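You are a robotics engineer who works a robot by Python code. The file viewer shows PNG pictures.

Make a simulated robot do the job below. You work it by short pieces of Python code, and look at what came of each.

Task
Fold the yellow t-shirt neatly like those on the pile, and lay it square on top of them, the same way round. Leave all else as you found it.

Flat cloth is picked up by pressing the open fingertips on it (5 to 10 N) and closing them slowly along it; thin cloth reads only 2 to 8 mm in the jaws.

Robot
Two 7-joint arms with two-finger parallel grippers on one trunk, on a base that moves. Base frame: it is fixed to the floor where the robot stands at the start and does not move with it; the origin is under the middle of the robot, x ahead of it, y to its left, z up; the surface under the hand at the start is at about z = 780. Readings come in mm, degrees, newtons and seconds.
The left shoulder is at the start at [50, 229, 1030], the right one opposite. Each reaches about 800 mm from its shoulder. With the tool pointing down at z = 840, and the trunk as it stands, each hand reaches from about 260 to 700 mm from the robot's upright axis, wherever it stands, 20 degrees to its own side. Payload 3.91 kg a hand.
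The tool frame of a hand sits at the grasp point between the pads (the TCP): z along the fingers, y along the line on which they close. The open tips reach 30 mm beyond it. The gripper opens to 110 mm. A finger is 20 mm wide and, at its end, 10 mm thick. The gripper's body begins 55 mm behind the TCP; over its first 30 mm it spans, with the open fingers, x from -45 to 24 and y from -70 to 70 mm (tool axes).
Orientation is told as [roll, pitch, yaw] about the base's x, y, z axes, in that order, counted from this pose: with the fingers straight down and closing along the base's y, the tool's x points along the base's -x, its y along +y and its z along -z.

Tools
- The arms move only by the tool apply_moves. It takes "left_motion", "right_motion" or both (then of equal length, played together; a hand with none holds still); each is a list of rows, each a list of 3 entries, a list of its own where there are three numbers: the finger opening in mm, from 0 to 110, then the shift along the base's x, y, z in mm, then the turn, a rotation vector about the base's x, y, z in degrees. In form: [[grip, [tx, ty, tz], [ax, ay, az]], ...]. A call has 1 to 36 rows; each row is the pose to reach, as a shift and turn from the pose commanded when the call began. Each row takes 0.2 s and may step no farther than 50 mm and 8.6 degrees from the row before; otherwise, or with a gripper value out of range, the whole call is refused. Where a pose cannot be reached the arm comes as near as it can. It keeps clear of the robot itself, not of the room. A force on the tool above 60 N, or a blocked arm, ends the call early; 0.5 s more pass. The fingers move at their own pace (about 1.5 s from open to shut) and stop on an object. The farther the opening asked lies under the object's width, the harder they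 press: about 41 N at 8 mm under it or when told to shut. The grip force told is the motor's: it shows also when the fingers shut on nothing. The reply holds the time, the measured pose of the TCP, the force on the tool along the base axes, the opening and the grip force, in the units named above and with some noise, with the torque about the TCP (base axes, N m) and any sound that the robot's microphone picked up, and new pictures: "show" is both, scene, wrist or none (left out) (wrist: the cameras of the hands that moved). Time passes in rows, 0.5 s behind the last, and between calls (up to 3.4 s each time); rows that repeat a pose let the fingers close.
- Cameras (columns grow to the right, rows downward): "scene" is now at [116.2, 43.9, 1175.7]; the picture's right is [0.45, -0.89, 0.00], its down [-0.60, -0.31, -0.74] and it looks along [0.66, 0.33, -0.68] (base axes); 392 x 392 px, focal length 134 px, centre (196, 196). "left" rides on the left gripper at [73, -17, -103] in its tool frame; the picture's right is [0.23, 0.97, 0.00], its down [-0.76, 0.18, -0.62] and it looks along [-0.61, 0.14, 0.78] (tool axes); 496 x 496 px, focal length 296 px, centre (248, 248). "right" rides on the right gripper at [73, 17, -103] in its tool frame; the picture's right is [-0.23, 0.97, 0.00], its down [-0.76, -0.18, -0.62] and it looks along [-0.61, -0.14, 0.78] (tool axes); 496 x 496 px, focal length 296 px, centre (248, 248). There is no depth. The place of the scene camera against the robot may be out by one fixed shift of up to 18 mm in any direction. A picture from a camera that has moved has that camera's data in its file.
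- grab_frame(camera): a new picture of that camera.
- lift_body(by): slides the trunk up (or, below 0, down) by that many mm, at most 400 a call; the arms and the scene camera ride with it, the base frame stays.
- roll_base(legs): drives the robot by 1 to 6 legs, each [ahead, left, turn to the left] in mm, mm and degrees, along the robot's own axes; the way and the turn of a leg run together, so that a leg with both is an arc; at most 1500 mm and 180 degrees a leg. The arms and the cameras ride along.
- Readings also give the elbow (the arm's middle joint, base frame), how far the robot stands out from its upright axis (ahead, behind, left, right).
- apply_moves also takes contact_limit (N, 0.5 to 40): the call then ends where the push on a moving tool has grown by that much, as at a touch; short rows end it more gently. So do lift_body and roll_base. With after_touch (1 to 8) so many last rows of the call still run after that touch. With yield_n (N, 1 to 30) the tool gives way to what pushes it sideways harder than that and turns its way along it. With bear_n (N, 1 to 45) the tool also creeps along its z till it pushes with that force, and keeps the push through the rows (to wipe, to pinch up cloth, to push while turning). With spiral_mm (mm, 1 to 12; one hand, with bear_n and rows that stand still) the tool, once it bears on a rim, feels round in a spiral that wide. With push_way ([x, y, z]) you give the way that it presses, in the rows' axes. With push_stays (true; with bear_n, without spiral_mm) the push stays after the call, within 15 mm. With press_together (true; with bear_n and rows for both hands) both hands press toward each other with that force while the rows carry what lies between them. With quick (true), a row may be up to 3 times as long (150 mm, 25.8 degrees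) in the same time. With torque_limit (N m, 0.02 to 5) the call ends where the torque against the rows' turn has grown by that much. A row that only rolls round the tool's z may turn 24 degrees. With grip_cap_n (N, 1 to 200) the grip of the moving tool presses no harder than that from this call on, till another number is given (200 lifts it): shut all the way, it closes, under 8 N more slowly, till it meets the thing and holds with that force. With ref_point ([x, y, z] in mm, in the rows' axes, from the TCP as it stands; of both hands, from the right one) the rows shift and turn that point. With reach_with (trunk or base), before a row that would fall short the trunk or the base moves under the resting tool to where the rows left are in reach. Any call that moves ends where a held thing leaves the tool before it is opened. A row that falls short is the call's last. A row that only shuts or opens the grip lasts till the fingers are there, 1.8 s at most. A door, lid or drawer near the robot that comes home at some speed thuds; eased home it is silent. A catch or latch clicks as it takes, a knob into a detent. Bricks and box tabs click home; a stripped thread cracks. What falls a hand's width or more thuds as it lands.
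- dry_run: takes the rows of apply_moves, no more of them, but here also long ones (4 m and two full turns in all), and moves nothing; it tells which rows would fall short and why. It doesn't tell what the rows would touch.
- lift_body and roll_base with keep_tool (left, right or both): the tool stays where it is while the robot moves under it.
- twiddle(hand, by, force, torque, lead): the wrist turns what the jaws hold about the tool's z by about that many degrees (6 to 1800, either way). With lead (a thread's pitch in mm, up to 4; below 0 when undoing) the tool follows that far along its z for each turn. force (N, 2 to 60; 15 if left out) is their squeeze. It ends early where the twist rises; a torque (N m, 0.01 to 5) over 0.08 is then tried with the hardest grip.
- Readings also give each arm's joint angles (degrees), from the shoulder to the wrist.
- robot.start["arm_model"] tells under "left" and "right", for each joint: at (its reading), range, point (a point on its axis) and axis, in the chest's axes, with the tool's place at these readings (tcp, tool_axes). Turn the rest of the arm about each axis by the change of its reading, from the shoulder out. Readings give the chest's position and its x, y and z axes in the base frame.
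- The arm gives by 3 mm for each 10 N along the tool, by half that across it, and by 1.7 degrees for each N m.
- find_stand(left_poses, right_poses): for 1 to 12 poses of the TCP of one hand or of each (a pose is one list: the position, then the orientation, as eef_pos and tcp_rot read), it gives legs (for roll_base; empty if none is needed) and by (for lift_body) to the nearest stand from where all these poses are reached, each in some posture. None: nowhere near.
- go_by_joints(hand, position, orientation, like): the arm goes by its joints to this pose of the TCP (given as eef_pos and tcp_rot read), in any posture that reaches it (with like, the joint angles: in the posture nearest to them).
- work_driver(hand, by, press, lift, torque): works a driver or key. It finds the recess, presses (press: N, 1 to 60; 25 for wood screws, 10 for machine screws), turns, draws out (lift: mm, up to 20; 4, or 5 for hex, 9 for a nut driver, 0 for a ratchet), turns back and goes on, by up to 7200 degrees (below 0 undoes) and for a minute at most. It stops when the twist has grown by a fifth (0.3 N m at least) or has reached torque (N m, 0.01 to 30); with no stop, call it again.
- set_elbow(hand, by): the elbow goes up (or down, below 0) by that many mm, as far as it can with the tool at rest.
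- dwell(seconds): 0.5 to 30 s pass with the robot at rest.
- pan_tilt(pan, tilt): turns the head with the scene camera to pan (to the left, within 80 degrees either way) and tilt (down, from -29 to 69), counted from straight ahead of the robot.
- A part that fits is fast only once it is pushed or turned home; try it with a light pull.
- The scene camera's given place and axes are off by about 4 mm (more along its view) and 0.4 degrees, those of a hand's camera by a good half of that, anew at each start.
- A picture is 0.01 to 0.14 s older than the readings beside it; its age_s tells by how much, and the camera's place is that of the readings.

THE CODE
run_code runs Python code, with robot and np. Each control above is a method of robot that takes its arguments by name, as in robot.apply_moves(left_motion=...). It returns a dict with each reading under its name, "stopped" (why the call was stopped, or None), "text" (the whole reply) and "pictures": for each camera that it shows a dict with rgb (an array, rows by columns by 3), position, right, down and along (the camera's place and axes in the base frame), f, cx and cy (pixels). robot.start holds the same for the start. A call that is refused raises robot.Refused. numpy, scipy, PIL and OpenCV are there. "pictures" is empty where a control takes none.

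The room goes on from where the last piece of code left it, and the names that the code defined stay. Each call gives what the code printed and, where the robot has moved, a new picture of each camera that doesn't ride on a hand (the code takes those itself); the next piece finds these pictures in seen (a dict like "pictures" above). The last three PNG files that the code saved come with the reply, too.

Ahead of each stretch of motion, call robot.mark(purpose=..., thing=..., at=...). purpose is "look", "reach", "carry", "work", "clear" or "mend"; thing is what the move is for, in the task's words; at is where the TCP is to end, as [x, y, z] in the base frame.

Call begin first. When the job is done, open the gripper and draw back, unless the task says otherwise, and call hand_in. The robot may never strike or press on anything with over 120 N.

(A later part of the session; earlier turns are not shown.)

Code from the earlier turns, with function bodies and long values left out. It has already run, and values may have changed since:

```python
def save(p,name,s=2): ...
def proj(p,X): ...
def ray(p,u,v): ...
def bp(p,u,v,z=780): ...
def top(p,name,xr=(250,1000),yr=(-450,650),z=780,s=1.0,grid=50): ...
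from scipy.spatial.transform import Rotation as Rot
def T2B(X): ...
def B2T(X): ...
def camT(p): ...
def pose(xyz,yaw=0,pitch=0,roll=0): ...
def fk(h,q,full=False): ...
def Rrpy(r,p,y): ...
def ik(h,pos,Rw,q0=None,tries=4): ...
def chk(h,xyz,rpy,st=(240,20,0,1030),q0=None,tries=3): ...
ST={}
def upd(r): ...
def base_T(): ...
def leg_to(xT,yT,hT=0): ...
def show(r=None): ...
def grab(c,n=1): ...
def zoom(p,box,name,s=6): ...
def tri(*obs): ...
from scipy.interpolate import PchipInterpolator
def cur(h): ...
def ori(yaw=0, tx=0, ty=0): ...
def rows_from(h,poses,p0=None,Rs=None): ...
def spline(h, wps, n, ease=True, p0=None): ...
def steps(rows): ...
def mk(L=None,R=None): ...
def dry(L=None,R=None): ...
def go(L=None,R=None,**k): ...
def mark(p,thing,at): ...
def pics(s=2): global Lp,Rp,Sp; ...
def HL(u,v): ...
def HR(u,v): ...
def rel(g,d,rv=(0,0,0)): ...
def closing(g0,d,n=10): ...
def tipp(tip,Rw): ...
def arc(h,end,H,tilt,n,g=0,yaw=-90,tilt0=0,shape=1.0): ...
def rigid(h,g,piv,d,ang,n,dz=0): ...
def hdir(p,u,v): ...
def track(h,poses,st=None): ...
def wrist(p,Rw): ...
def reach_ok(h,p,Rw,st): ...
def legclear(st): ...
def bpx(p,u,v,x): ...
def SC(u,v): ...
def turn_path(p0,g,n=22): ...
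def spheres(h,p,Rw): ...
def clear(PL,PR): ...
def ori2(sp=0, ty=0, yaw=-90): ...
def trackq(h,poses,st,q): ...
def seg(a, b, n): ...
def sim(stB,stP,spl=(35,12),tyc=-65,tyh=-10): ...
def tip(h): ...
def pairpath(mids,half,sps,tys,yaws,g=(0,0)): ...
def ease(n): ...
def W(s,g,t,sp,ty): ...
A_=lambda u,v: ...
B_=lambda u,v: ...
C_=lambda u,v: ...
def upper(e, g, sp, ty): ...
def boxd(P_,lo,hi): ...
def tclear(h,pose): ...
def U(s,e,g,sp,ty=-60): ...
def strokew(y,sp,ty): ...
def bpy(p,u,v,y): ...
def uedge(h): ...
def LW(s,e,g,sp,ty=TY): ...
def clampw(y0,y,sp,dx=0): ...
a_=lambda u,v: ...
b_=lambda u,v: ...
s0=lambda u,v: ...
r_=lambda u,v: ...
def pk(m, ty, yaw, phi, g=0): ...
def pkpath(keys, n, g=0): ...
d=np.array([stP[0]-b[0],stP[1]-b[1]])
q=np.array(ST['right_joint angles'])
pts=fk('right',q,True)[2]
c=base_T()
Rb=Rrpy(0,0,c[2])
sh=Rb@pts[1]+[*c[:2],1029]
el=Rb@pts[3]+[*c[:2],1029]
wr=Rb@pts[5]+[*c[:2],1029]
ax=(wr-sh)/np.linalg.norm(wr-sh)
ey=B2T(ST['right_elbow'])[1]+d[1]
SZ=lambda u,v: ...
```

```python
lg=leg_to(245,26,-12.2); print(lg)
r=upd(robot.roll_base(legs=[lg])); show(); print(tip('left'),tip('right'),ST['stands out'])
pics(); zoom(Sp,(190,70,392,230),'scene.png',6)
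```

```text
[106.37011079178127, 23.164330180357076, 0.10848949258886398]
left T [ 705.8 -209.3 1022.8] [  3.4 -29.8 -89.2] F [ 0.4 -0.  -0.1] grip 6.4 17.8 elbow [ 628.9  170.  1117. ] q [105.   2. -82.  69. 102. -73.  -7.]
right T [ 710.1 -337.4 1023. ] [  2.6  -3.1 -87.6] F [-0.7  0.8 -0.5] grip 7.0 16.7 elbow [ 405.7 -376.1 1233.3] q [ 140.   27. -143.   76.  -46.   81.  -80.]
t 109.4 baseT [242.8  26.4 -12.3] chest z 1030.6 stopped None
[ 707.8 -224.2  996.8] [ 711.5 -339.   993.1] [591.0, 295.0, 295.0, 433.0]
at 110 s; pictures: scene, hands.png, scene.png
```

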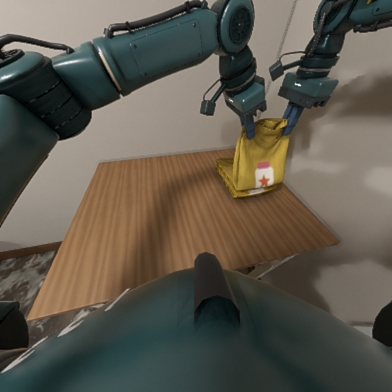

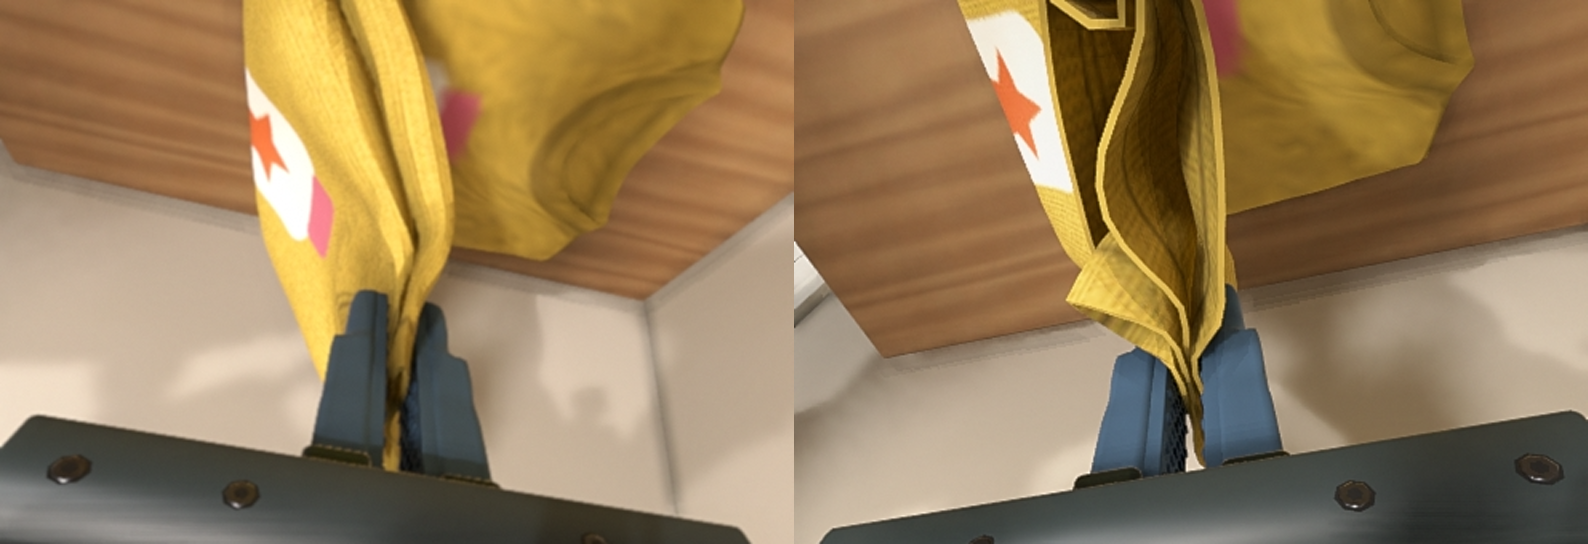

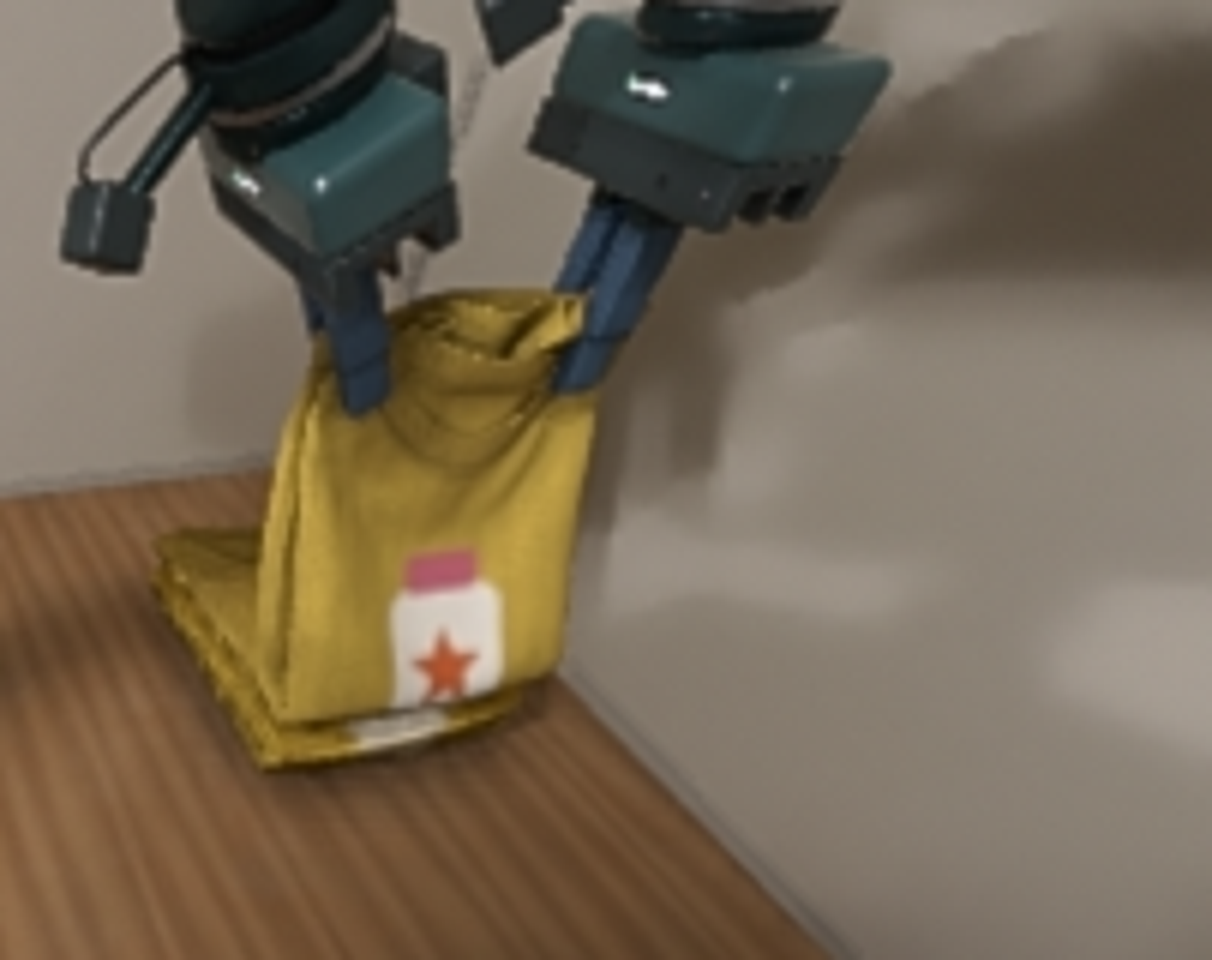

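```python
print('star',tri(SZ(445,665),HL(262,140),HR(1016,105)),tri(SZ(445,665),HL(262,140)))
for z in (835,850): print(z,[bp(*SZ(u,v),z) for u,v in[(283,718),(440,703),(556,668)]])
print('neck pile',[bp(*HL(u,v),841) for u,v in[(721,90),(607,224),(548,260)]],[bp(*HR(u,v),841) for u,v in[(1473,65),(1425,160)]])
m0=(tip('left')+tip('right'))/2
LAY=[(0,*m0,-2.8,2.6,80),(0.3,748,-280,962,-2,3,55),(0.55,775,-278,928,-1,3,35),(0.8,793,-276.5,895,0,3,15),(1,801,-276,876,0,3,0)]
QL,QR=pkpath(LAY,13); L=rows_from('left',QL); R=rows_from('right',QR); dry(L,R)
print([t[1][1] for t in track('right',QR)],clear(QL,QR))
```

```text
star (array([ 644.2, -288.3,  869.3]), [array([-1. , -0.2]), array([ 2.4, -1. ]), array([-3.5,  5.9])]) (array([ 642.2, -290.2,  869.5]), [array([-0.1,  0.1]), array([-0.1,  0.5])])
835 [array([ 653.3, -207.6,  835. ]), array([ 645.2, -303.5,  835. ]), array([ 658. , -390.3,  835. ])]
850 [array([ 640.1, -198.1,  850. ]), array([ 632.4, -289.7,  850. ]), array([ 644.6, -372.5,  850. ])]
neck pile [array([ 857.4, -220.5,  841. ]), array([ 863.3, -315.6,  841. ]), array([ 846.1, -361.3,  841. ])] [array([ 869.7, -315.7,  841. ]), array([ 851.6, -357.1,  841. ])]
[(np.float64(17.8), np.float64(0.5)), (np.float64(17.1), np.float64(0.5))] every row is in reach
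[np.float64(-375.0), np.float64(-372.0), np.float64(-368.0), np.float64(-364.0), np.float64(-359.0), np.float64(-353.0), np.float64(-348.0), np.float64(-343.0), np.float64(-339.0), np.float64(-336.0), np.float64(-334.0), np.float64(-333.0), np.float64(-332.0)] [20. 20. 20. 20. 21. 21. 21. 21. 22. 22. 22. 22. 22.]
at 110 s; pictures: scene
```

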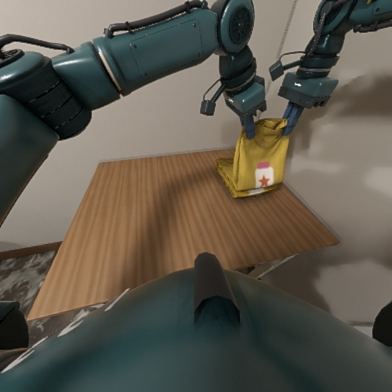

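```python
r=go(L,R); pics(); zoom(Sp,(190,100,330,220),'scene.png',9); print(tip('left'),tip('right'))
top(Sp,'top.png',xr=(590,910),yr=(-430,-140),s=3,z=862)
```

```text
["left joints allow a turn about the tool's z of: [140.0, -200.0]", "right joints allow a turn about the tool's z of: [260.0, -90.0]"]
left T [ 799.4 -205.4  901.9] [  0.2 -29.9 -87.1] F [-0.1  0.1 -0.3] grip 6.4 17.5 elbow [ 638.3  144.5 1038.2] q [ 91.  -2. -84.  48. 100. -68. -27.]
right T [ 799.3 -330.5  904.5] [  0.2  -2.9 -87. ] F [-0.  -0.4  1.1] grip 7.0 17.3 elbow [ 501.3 -358.3 1120. ] q [ 110.   20. -124.   50.  -62.   84.  -83.]
t 113.3 baseT [243.3  26.4 -12.3] chest z 1029.3 stopped None
[ 800.3 -220.3  875.9] [ 799.5 -332.   874.5]
at 114 s; pictures: scene, hands.png, scene.png, top.png
```

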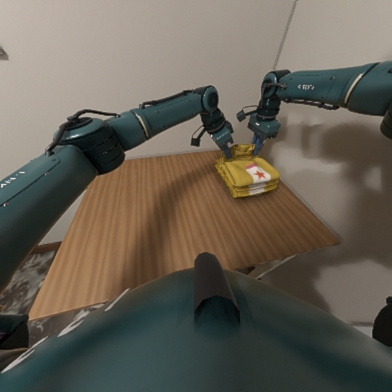

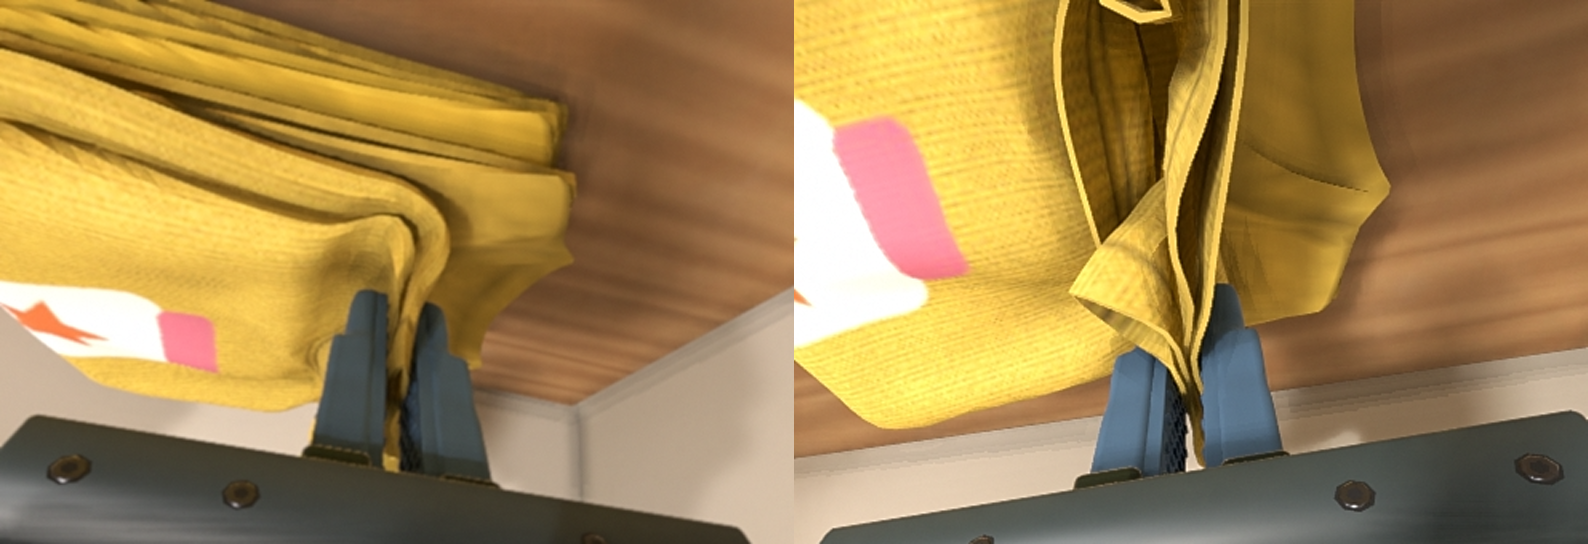

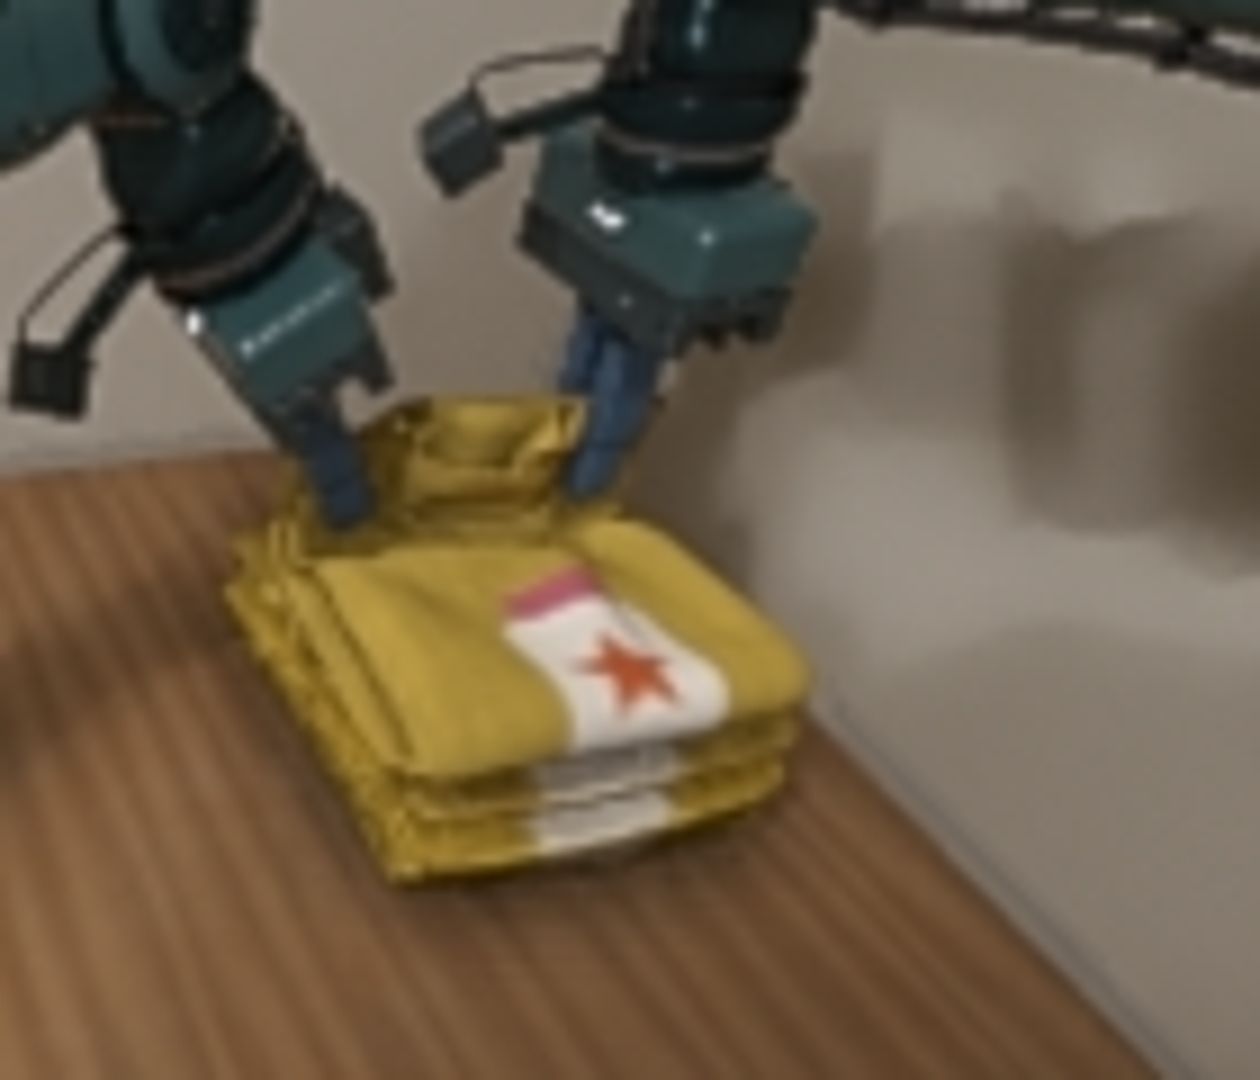

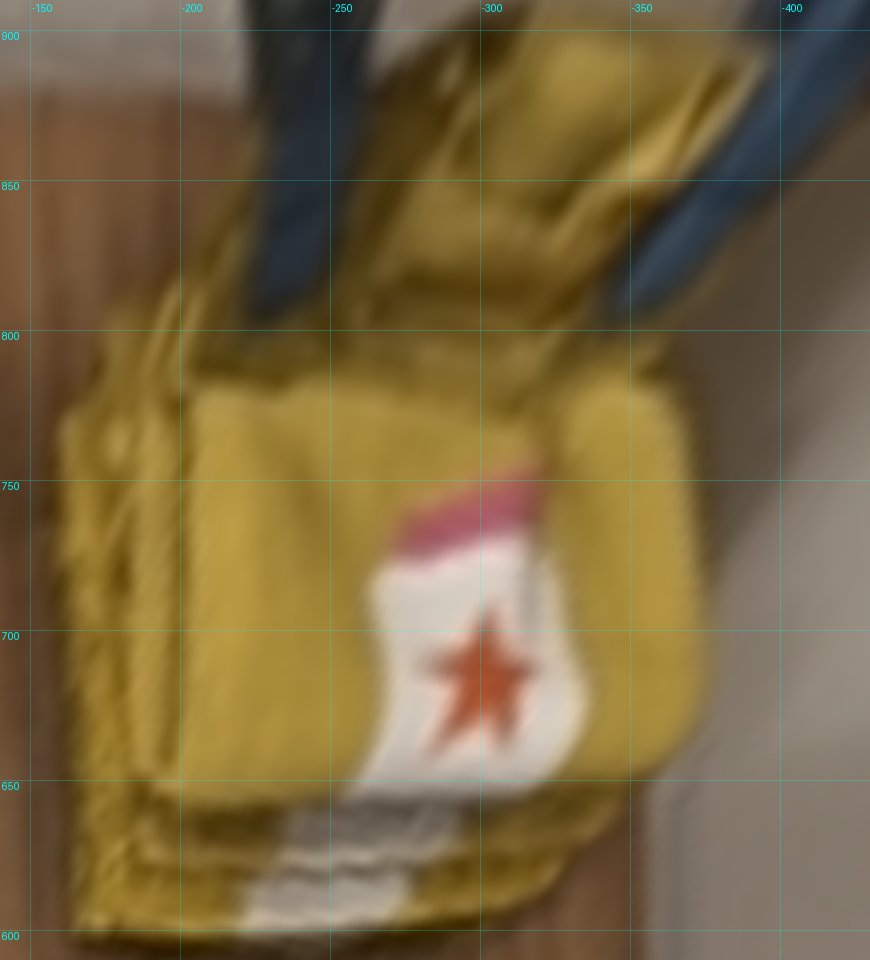

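```python
m0=(tip('left')+tip('right'))/2
K=np.array([(0,*m0,0,7),(0.25,812,-275.5,875,-2,28),(0.5,838,-274,880,-8,62),(0.7,856,-273,884,-13,70),(0.85,860,-273,900,-16,70),(1,850,-270,945,-16,70)],float)
V=PchipInterpolator(K[:,0],K[:,1:])(np.arange(1,17)/16)
ps=[pk(v[:3],v[3],3,0,v[4]) for v in V]; QL=[p[0] for p in ps]; QR=[p[1] for p in ps]
L=rows_from('left',QL); R=rows_from('right',QR); dry(L,R); print([t[1][1] for t in track('right',QR)][::3],clear(QL,QR),V[:,4].round())
```

```text
[(np.float64(23.9), np.float64(1.7)), (np.float64(23.9), np.float64(1.7))] every row is in reach
[np.float64(-354.0), np.float64(-350.0), np.float64(-347.0), np.float64(-346.0), np.float64(-354.0), np.float64(-355.0)] [22. 22. 22. 22. 22. 22. 22. 22. 22. 23. 23. 23. 23. 23. 23. 23.] [11. 16. 22. 28. 36. 46. 56. 62. 66. 69. 70. 70. 70. 70. 70. 70.]
at 114 s; pictures: scene
```

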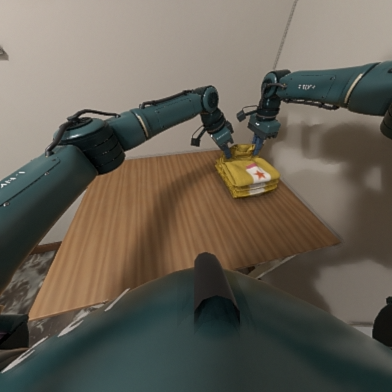

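```python
mark('clear','folded yellow t-shirt on the pile',QL[-1][1])
r=go(L,R); pics(); Sp=grab('scene',8); zoom(Sp,(190,100,330,220),'scene.png',9)
top(Sp,'top.png',xr=(590,910),yr=(-430,-140),s=3,z=865)
```

```text
["left joints allow a turn about the tool's z of: [140.0, -200.0]", "right joints allow a turn about the tool's z of: [260.0, -90.0]"]
left T [ 841.4 -200.8  969.7] [ 17.9 -29.  -96. ] F [ 0.1 -0.   0. ] grip 70.0 0.0 elbow [ 631.3  145.6 1076.7] q [ 98.  -3. -84.  45.  93. -66. -30.]
right T [ 841.5 -325.7  973.9] [ 15.7  -2.9 -87.9] F [-0.1  0.3  0.1] grip 69.9 0.1 elbow [ 492.7 -353.9 1147.5] q [ 114.   21. -120.   50.  -65.   75.  -81.]
t 118.1 baseT [243.3  26.4 -12.3] chest z 1033.1 stopped None
at 118 s; pictures: scene, hands.png, scene.png, top.png
```

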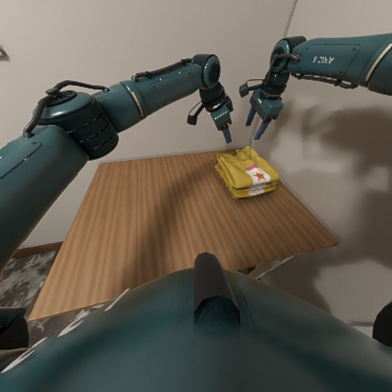

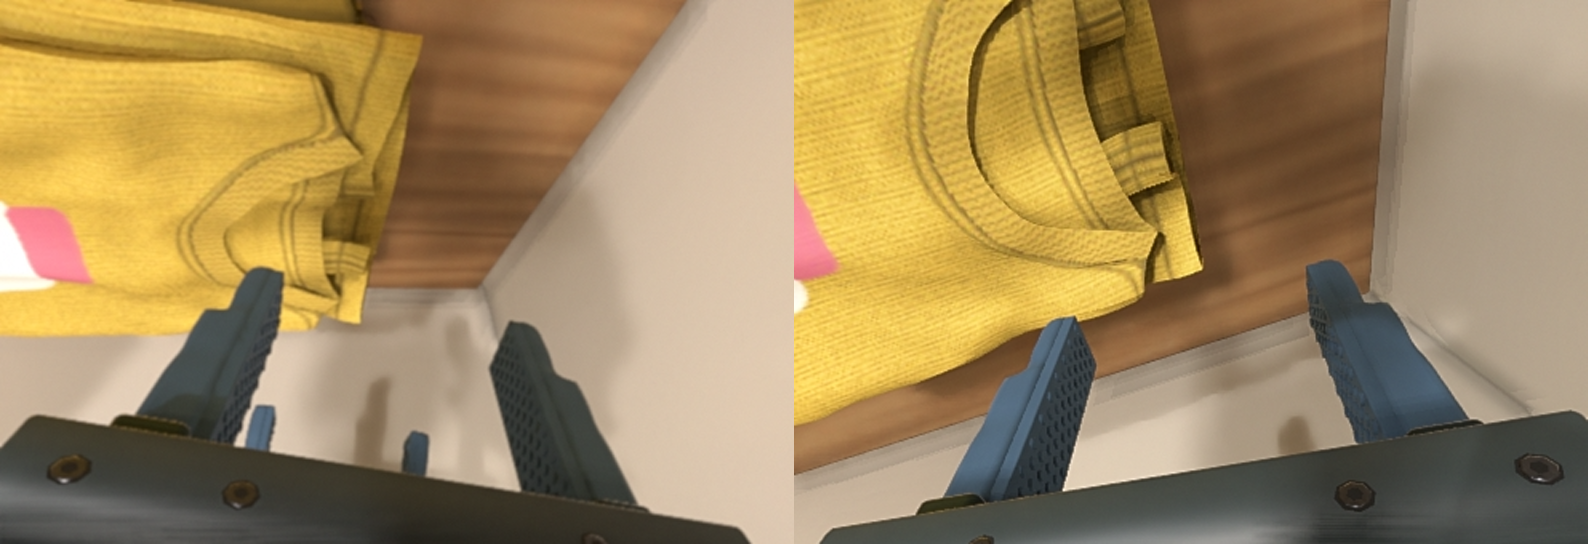

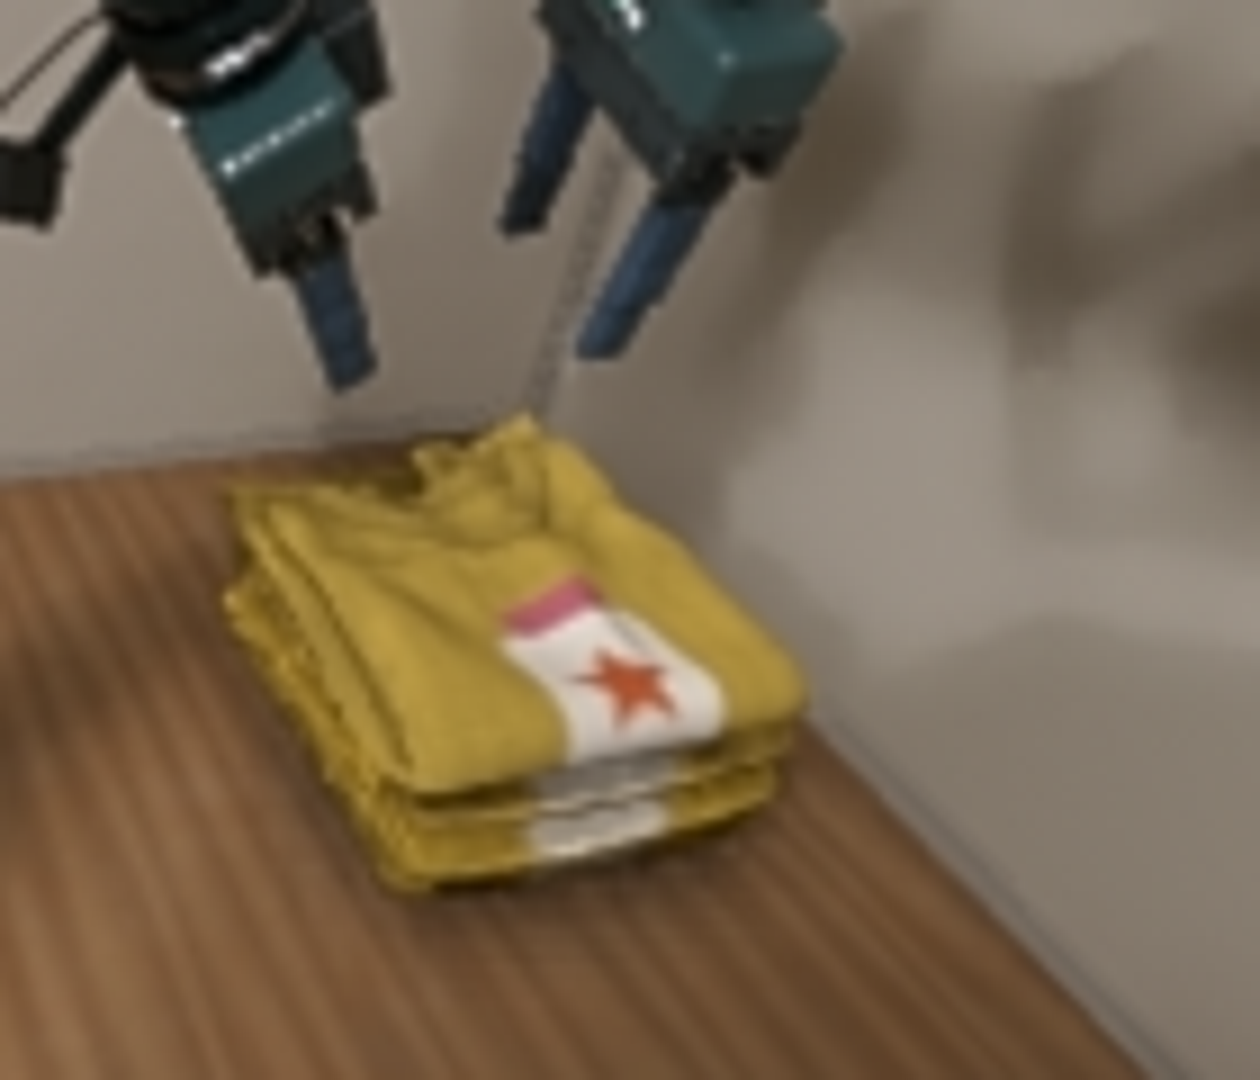

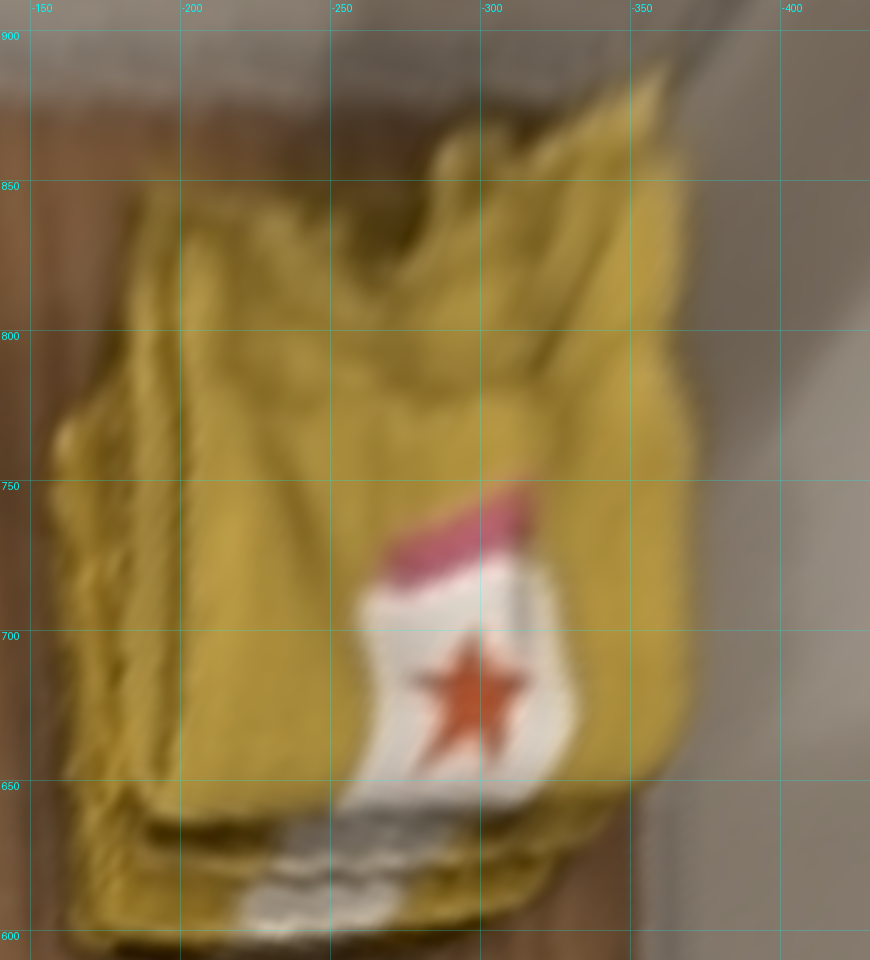

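```python
SZ=lambda u,v:(Sp,190+u/9,100+v/9)
print('neckR',tri(HL(338,298),HR(1160,235),SZ(528,415)))
print('shoulderR',tri(HL(316,325),HR(1143,298)))
print('hemR',tri(HL(360,323),HR(1202,270)))
print('hemL',tri(HL(422,38),SZ(225,490)))
print('shoulderL',tri(HL(316,75),SZ(272,500)))
print('neckL',tri(HL(362,157),SZ(335,485)))
print('flapR',tri(HL(365,248),HR(1160,122),SZ(420,448)))
print('pink far right',tri(HL(90,282),HR(836,268),SZ(580,578)),'pink far left',tri(HL(65,212),SZ(502,615)))
print('collar front',tri(HL(224,243),HR(970,110)))
for z in (855,865): print(z,'near edge',[bp(*SZ(u,v),z) for u,v in[(412,785),(640,752),(808,690)]])
L9=grab('left',3);R9=grab('right',3); zoom(L9,(0,0,330,230),'a.png',4); zoom(R9,(0,0,330,300),'b.png',4)
top(R9,'c.png',xr=(700,920),yr=(-400,-230),s=4,z=870)
```

```text
neckR (array([ 854.3, -330. ,  875.6]), [array([1.6, 7.5]), array([-1.8,  8.8]), array([-2.4,  1.7])])
shoulderR (array([ 842.4, -351.7,  873.4]), [array([ 0.3, -0. ]), array([-0.4,  0.2])])
hemR (array([ 870.5, -345.7,  875.8]), [array([1.9, 0. ]), array([-2.4,  0.9])])
hemL (array([ 865.5, -191.4,  853. ]), [array([-0.5,  3.6]), array([-0.3,  0.2])])
shoulderL (array([ 829.3, -200.2,  866.9]), [array([0.1, 5.9]), array([-0.5,  0.4])])
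neckL (array([ 854.1, -243.1,  854.5]), [array([0.1, 4.5]), array([-0.5,  0.5])])
flapR (array([ 864.8, -288.1,  864.7]), [array([2.8, 1.3]), array([-4.5,  7. ]), array([-0.9,  0.1])])
pink far right (array([ 733.8, -302.9,  875.3]), [array([-0. , -0.5]), array([-0. ,  1.8]), array([-0.2,  0. ])]) pink far left (array([ 733.2, -272.4,  861.9]), [array([-0.1, -0.4]), array([ 0.1, -0. ])])
collar front (array([ 799.3, -264.7,  880.4]), [array([ 6.5, -0.6]), array([-7.8,  2.5])])
855 near edge [array([ 651. , -197.2,  855. ]), array([ 649.3, -290.3,  855. ]), array([ 668.4, -376.4,  855. ])]
865 near edge [array([ 641.8, -190.9,  865. ]), array([ 640.2, -281. ,  865. ]), array([ 658.7, -364.3,  865. ])]
at 118 s; pictures: a.png, b.png, c.png
```

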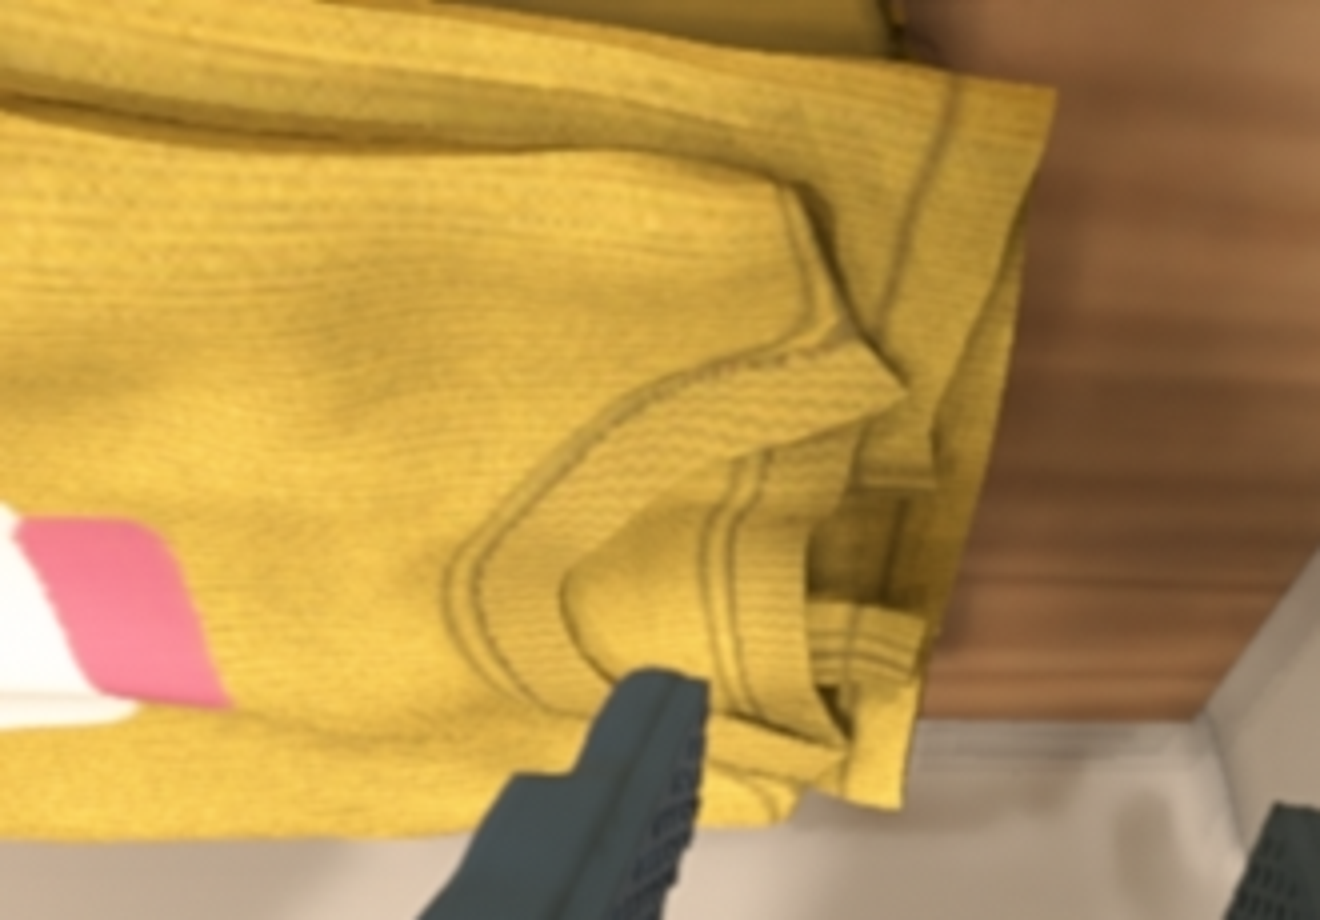

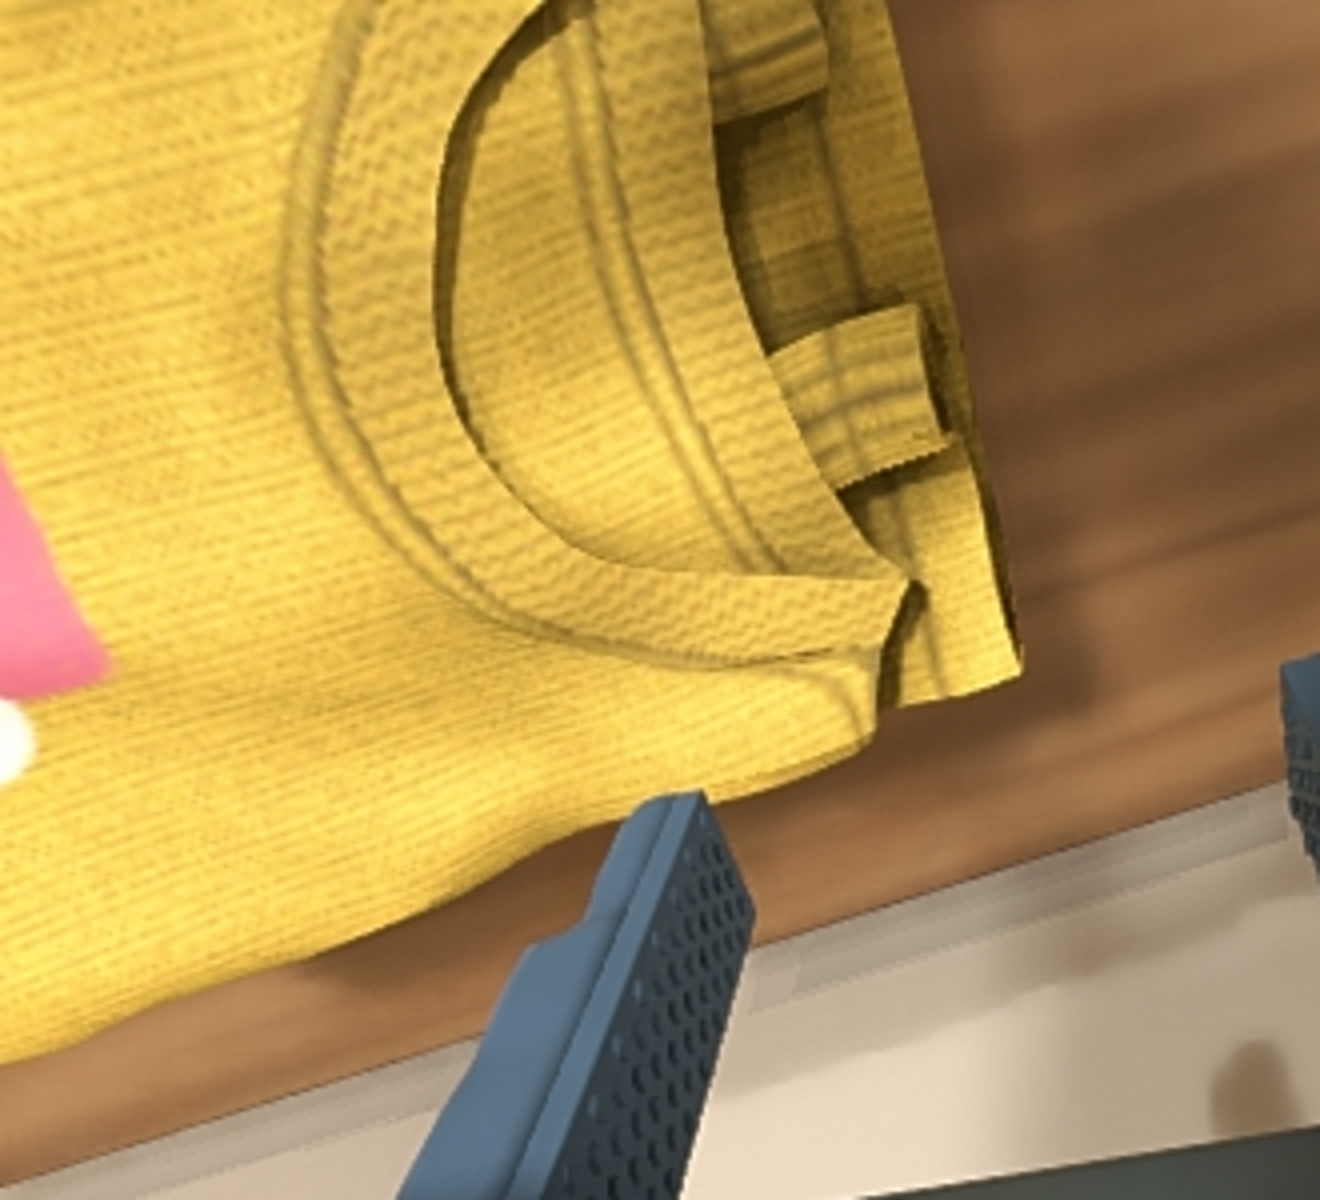

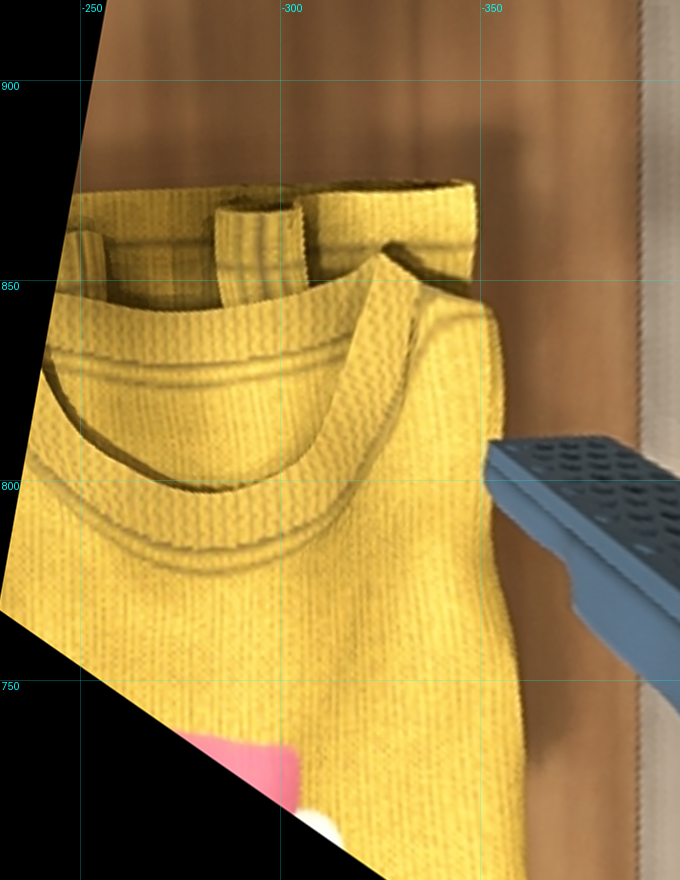

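```python
cl,_=cur('left'); cr,_=cur('right')
PL=spline('left',[(0.4,110,cl+[-50,90,25],ori2(20,-14)),(1,110,[640,170,985],ori2(0,-10))],16)
PR=spline('right',[(0.4,110,cr+[-35,65,22],ori2(3,-14)),(1,110,[680,-90,995],ori2(0,-10))],16)
L=rows_from('left',PL); R=rows_from('right',PR); dry(L,R); ey=[t[1][1] for t in track('right',PR)]; print(min(ey),clear(PL,PR))
if min(ey)>-375 and max(steps(L)[0],steps(R)[0])<50:
    mark('clear','folded yellow t-shirt on the pile',[680,-90,995])
    r=go(L,R)
    Sp=grab('scene',8); zoom(Sp,(190,110,330,220),'scene.png',9); Rp=grab('right',2); save(Rp,'right.png')
```

```text
[(np.float64(39.9), np.float64(2.5)), (np.float64(26.5), np.float64(0.6))] every row is in reach
-356.0 [ 21.  20.  20.  22.  24.  28.  32.  38.  47.  57.  68.  80.  91. 102.
 112. 120.]
["left joints allow a turn about the tool's z of: [160.0, -180.0]", "right joints allow a turn about the tool's z of: [230.0, -140.0]"]
left T [642.5 169.9 986.8] [ 10.3  -0.1 -90.2] F [-0.4  0.2  1.1] grip 109.0 0.1 elbow [ 550.2  459.4 1104.1] q [116.  59. -89. 126. 105. -99. -10.]
right T [681.5 -90.9 996. ] [ 10.2   0.1 -89.7] F [ 0.  -0.2  0.2] grip 108.7 0.1 elbow [ 454.4 -318.6 1226.1] q [ 132.   15. -115.   94.  -58.   73.  -36.]
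t 121.7 baseT [243.3  26.4 -12.3] chest z 1029.4 stopped None
at 122 s; pictures: scene, scene.png, right.png
```

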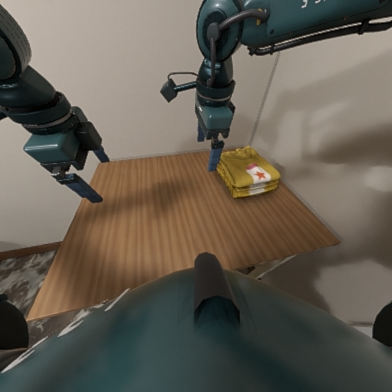

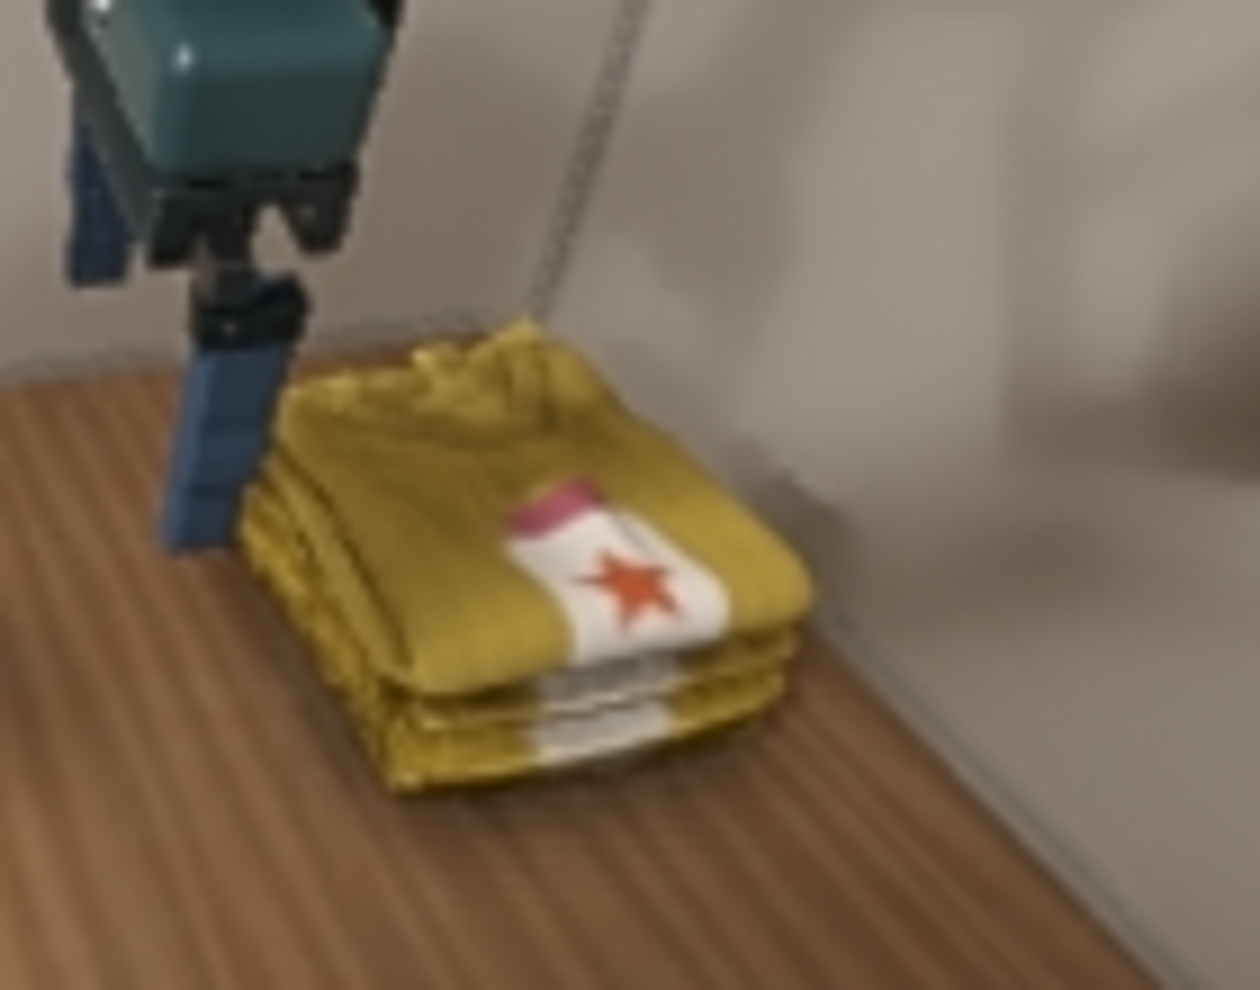

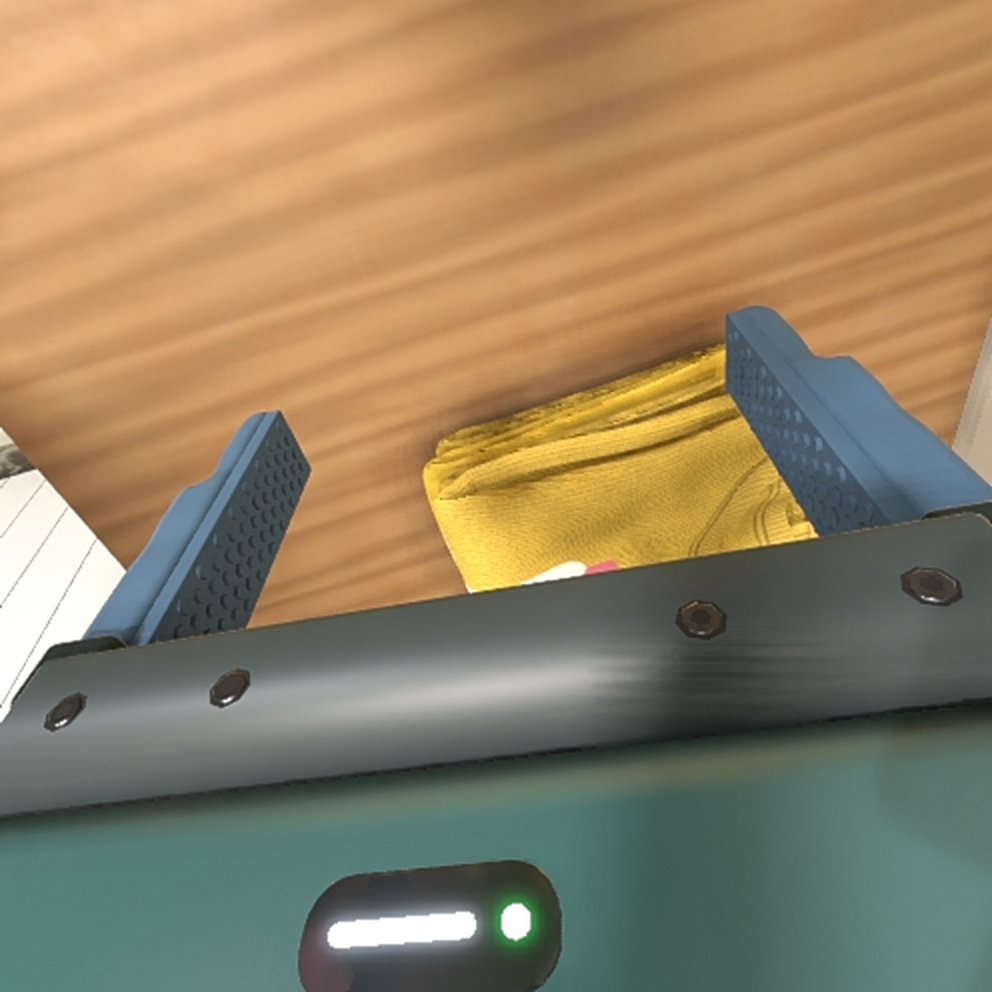

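Request:
hand_in()

```text
Handed in.
```

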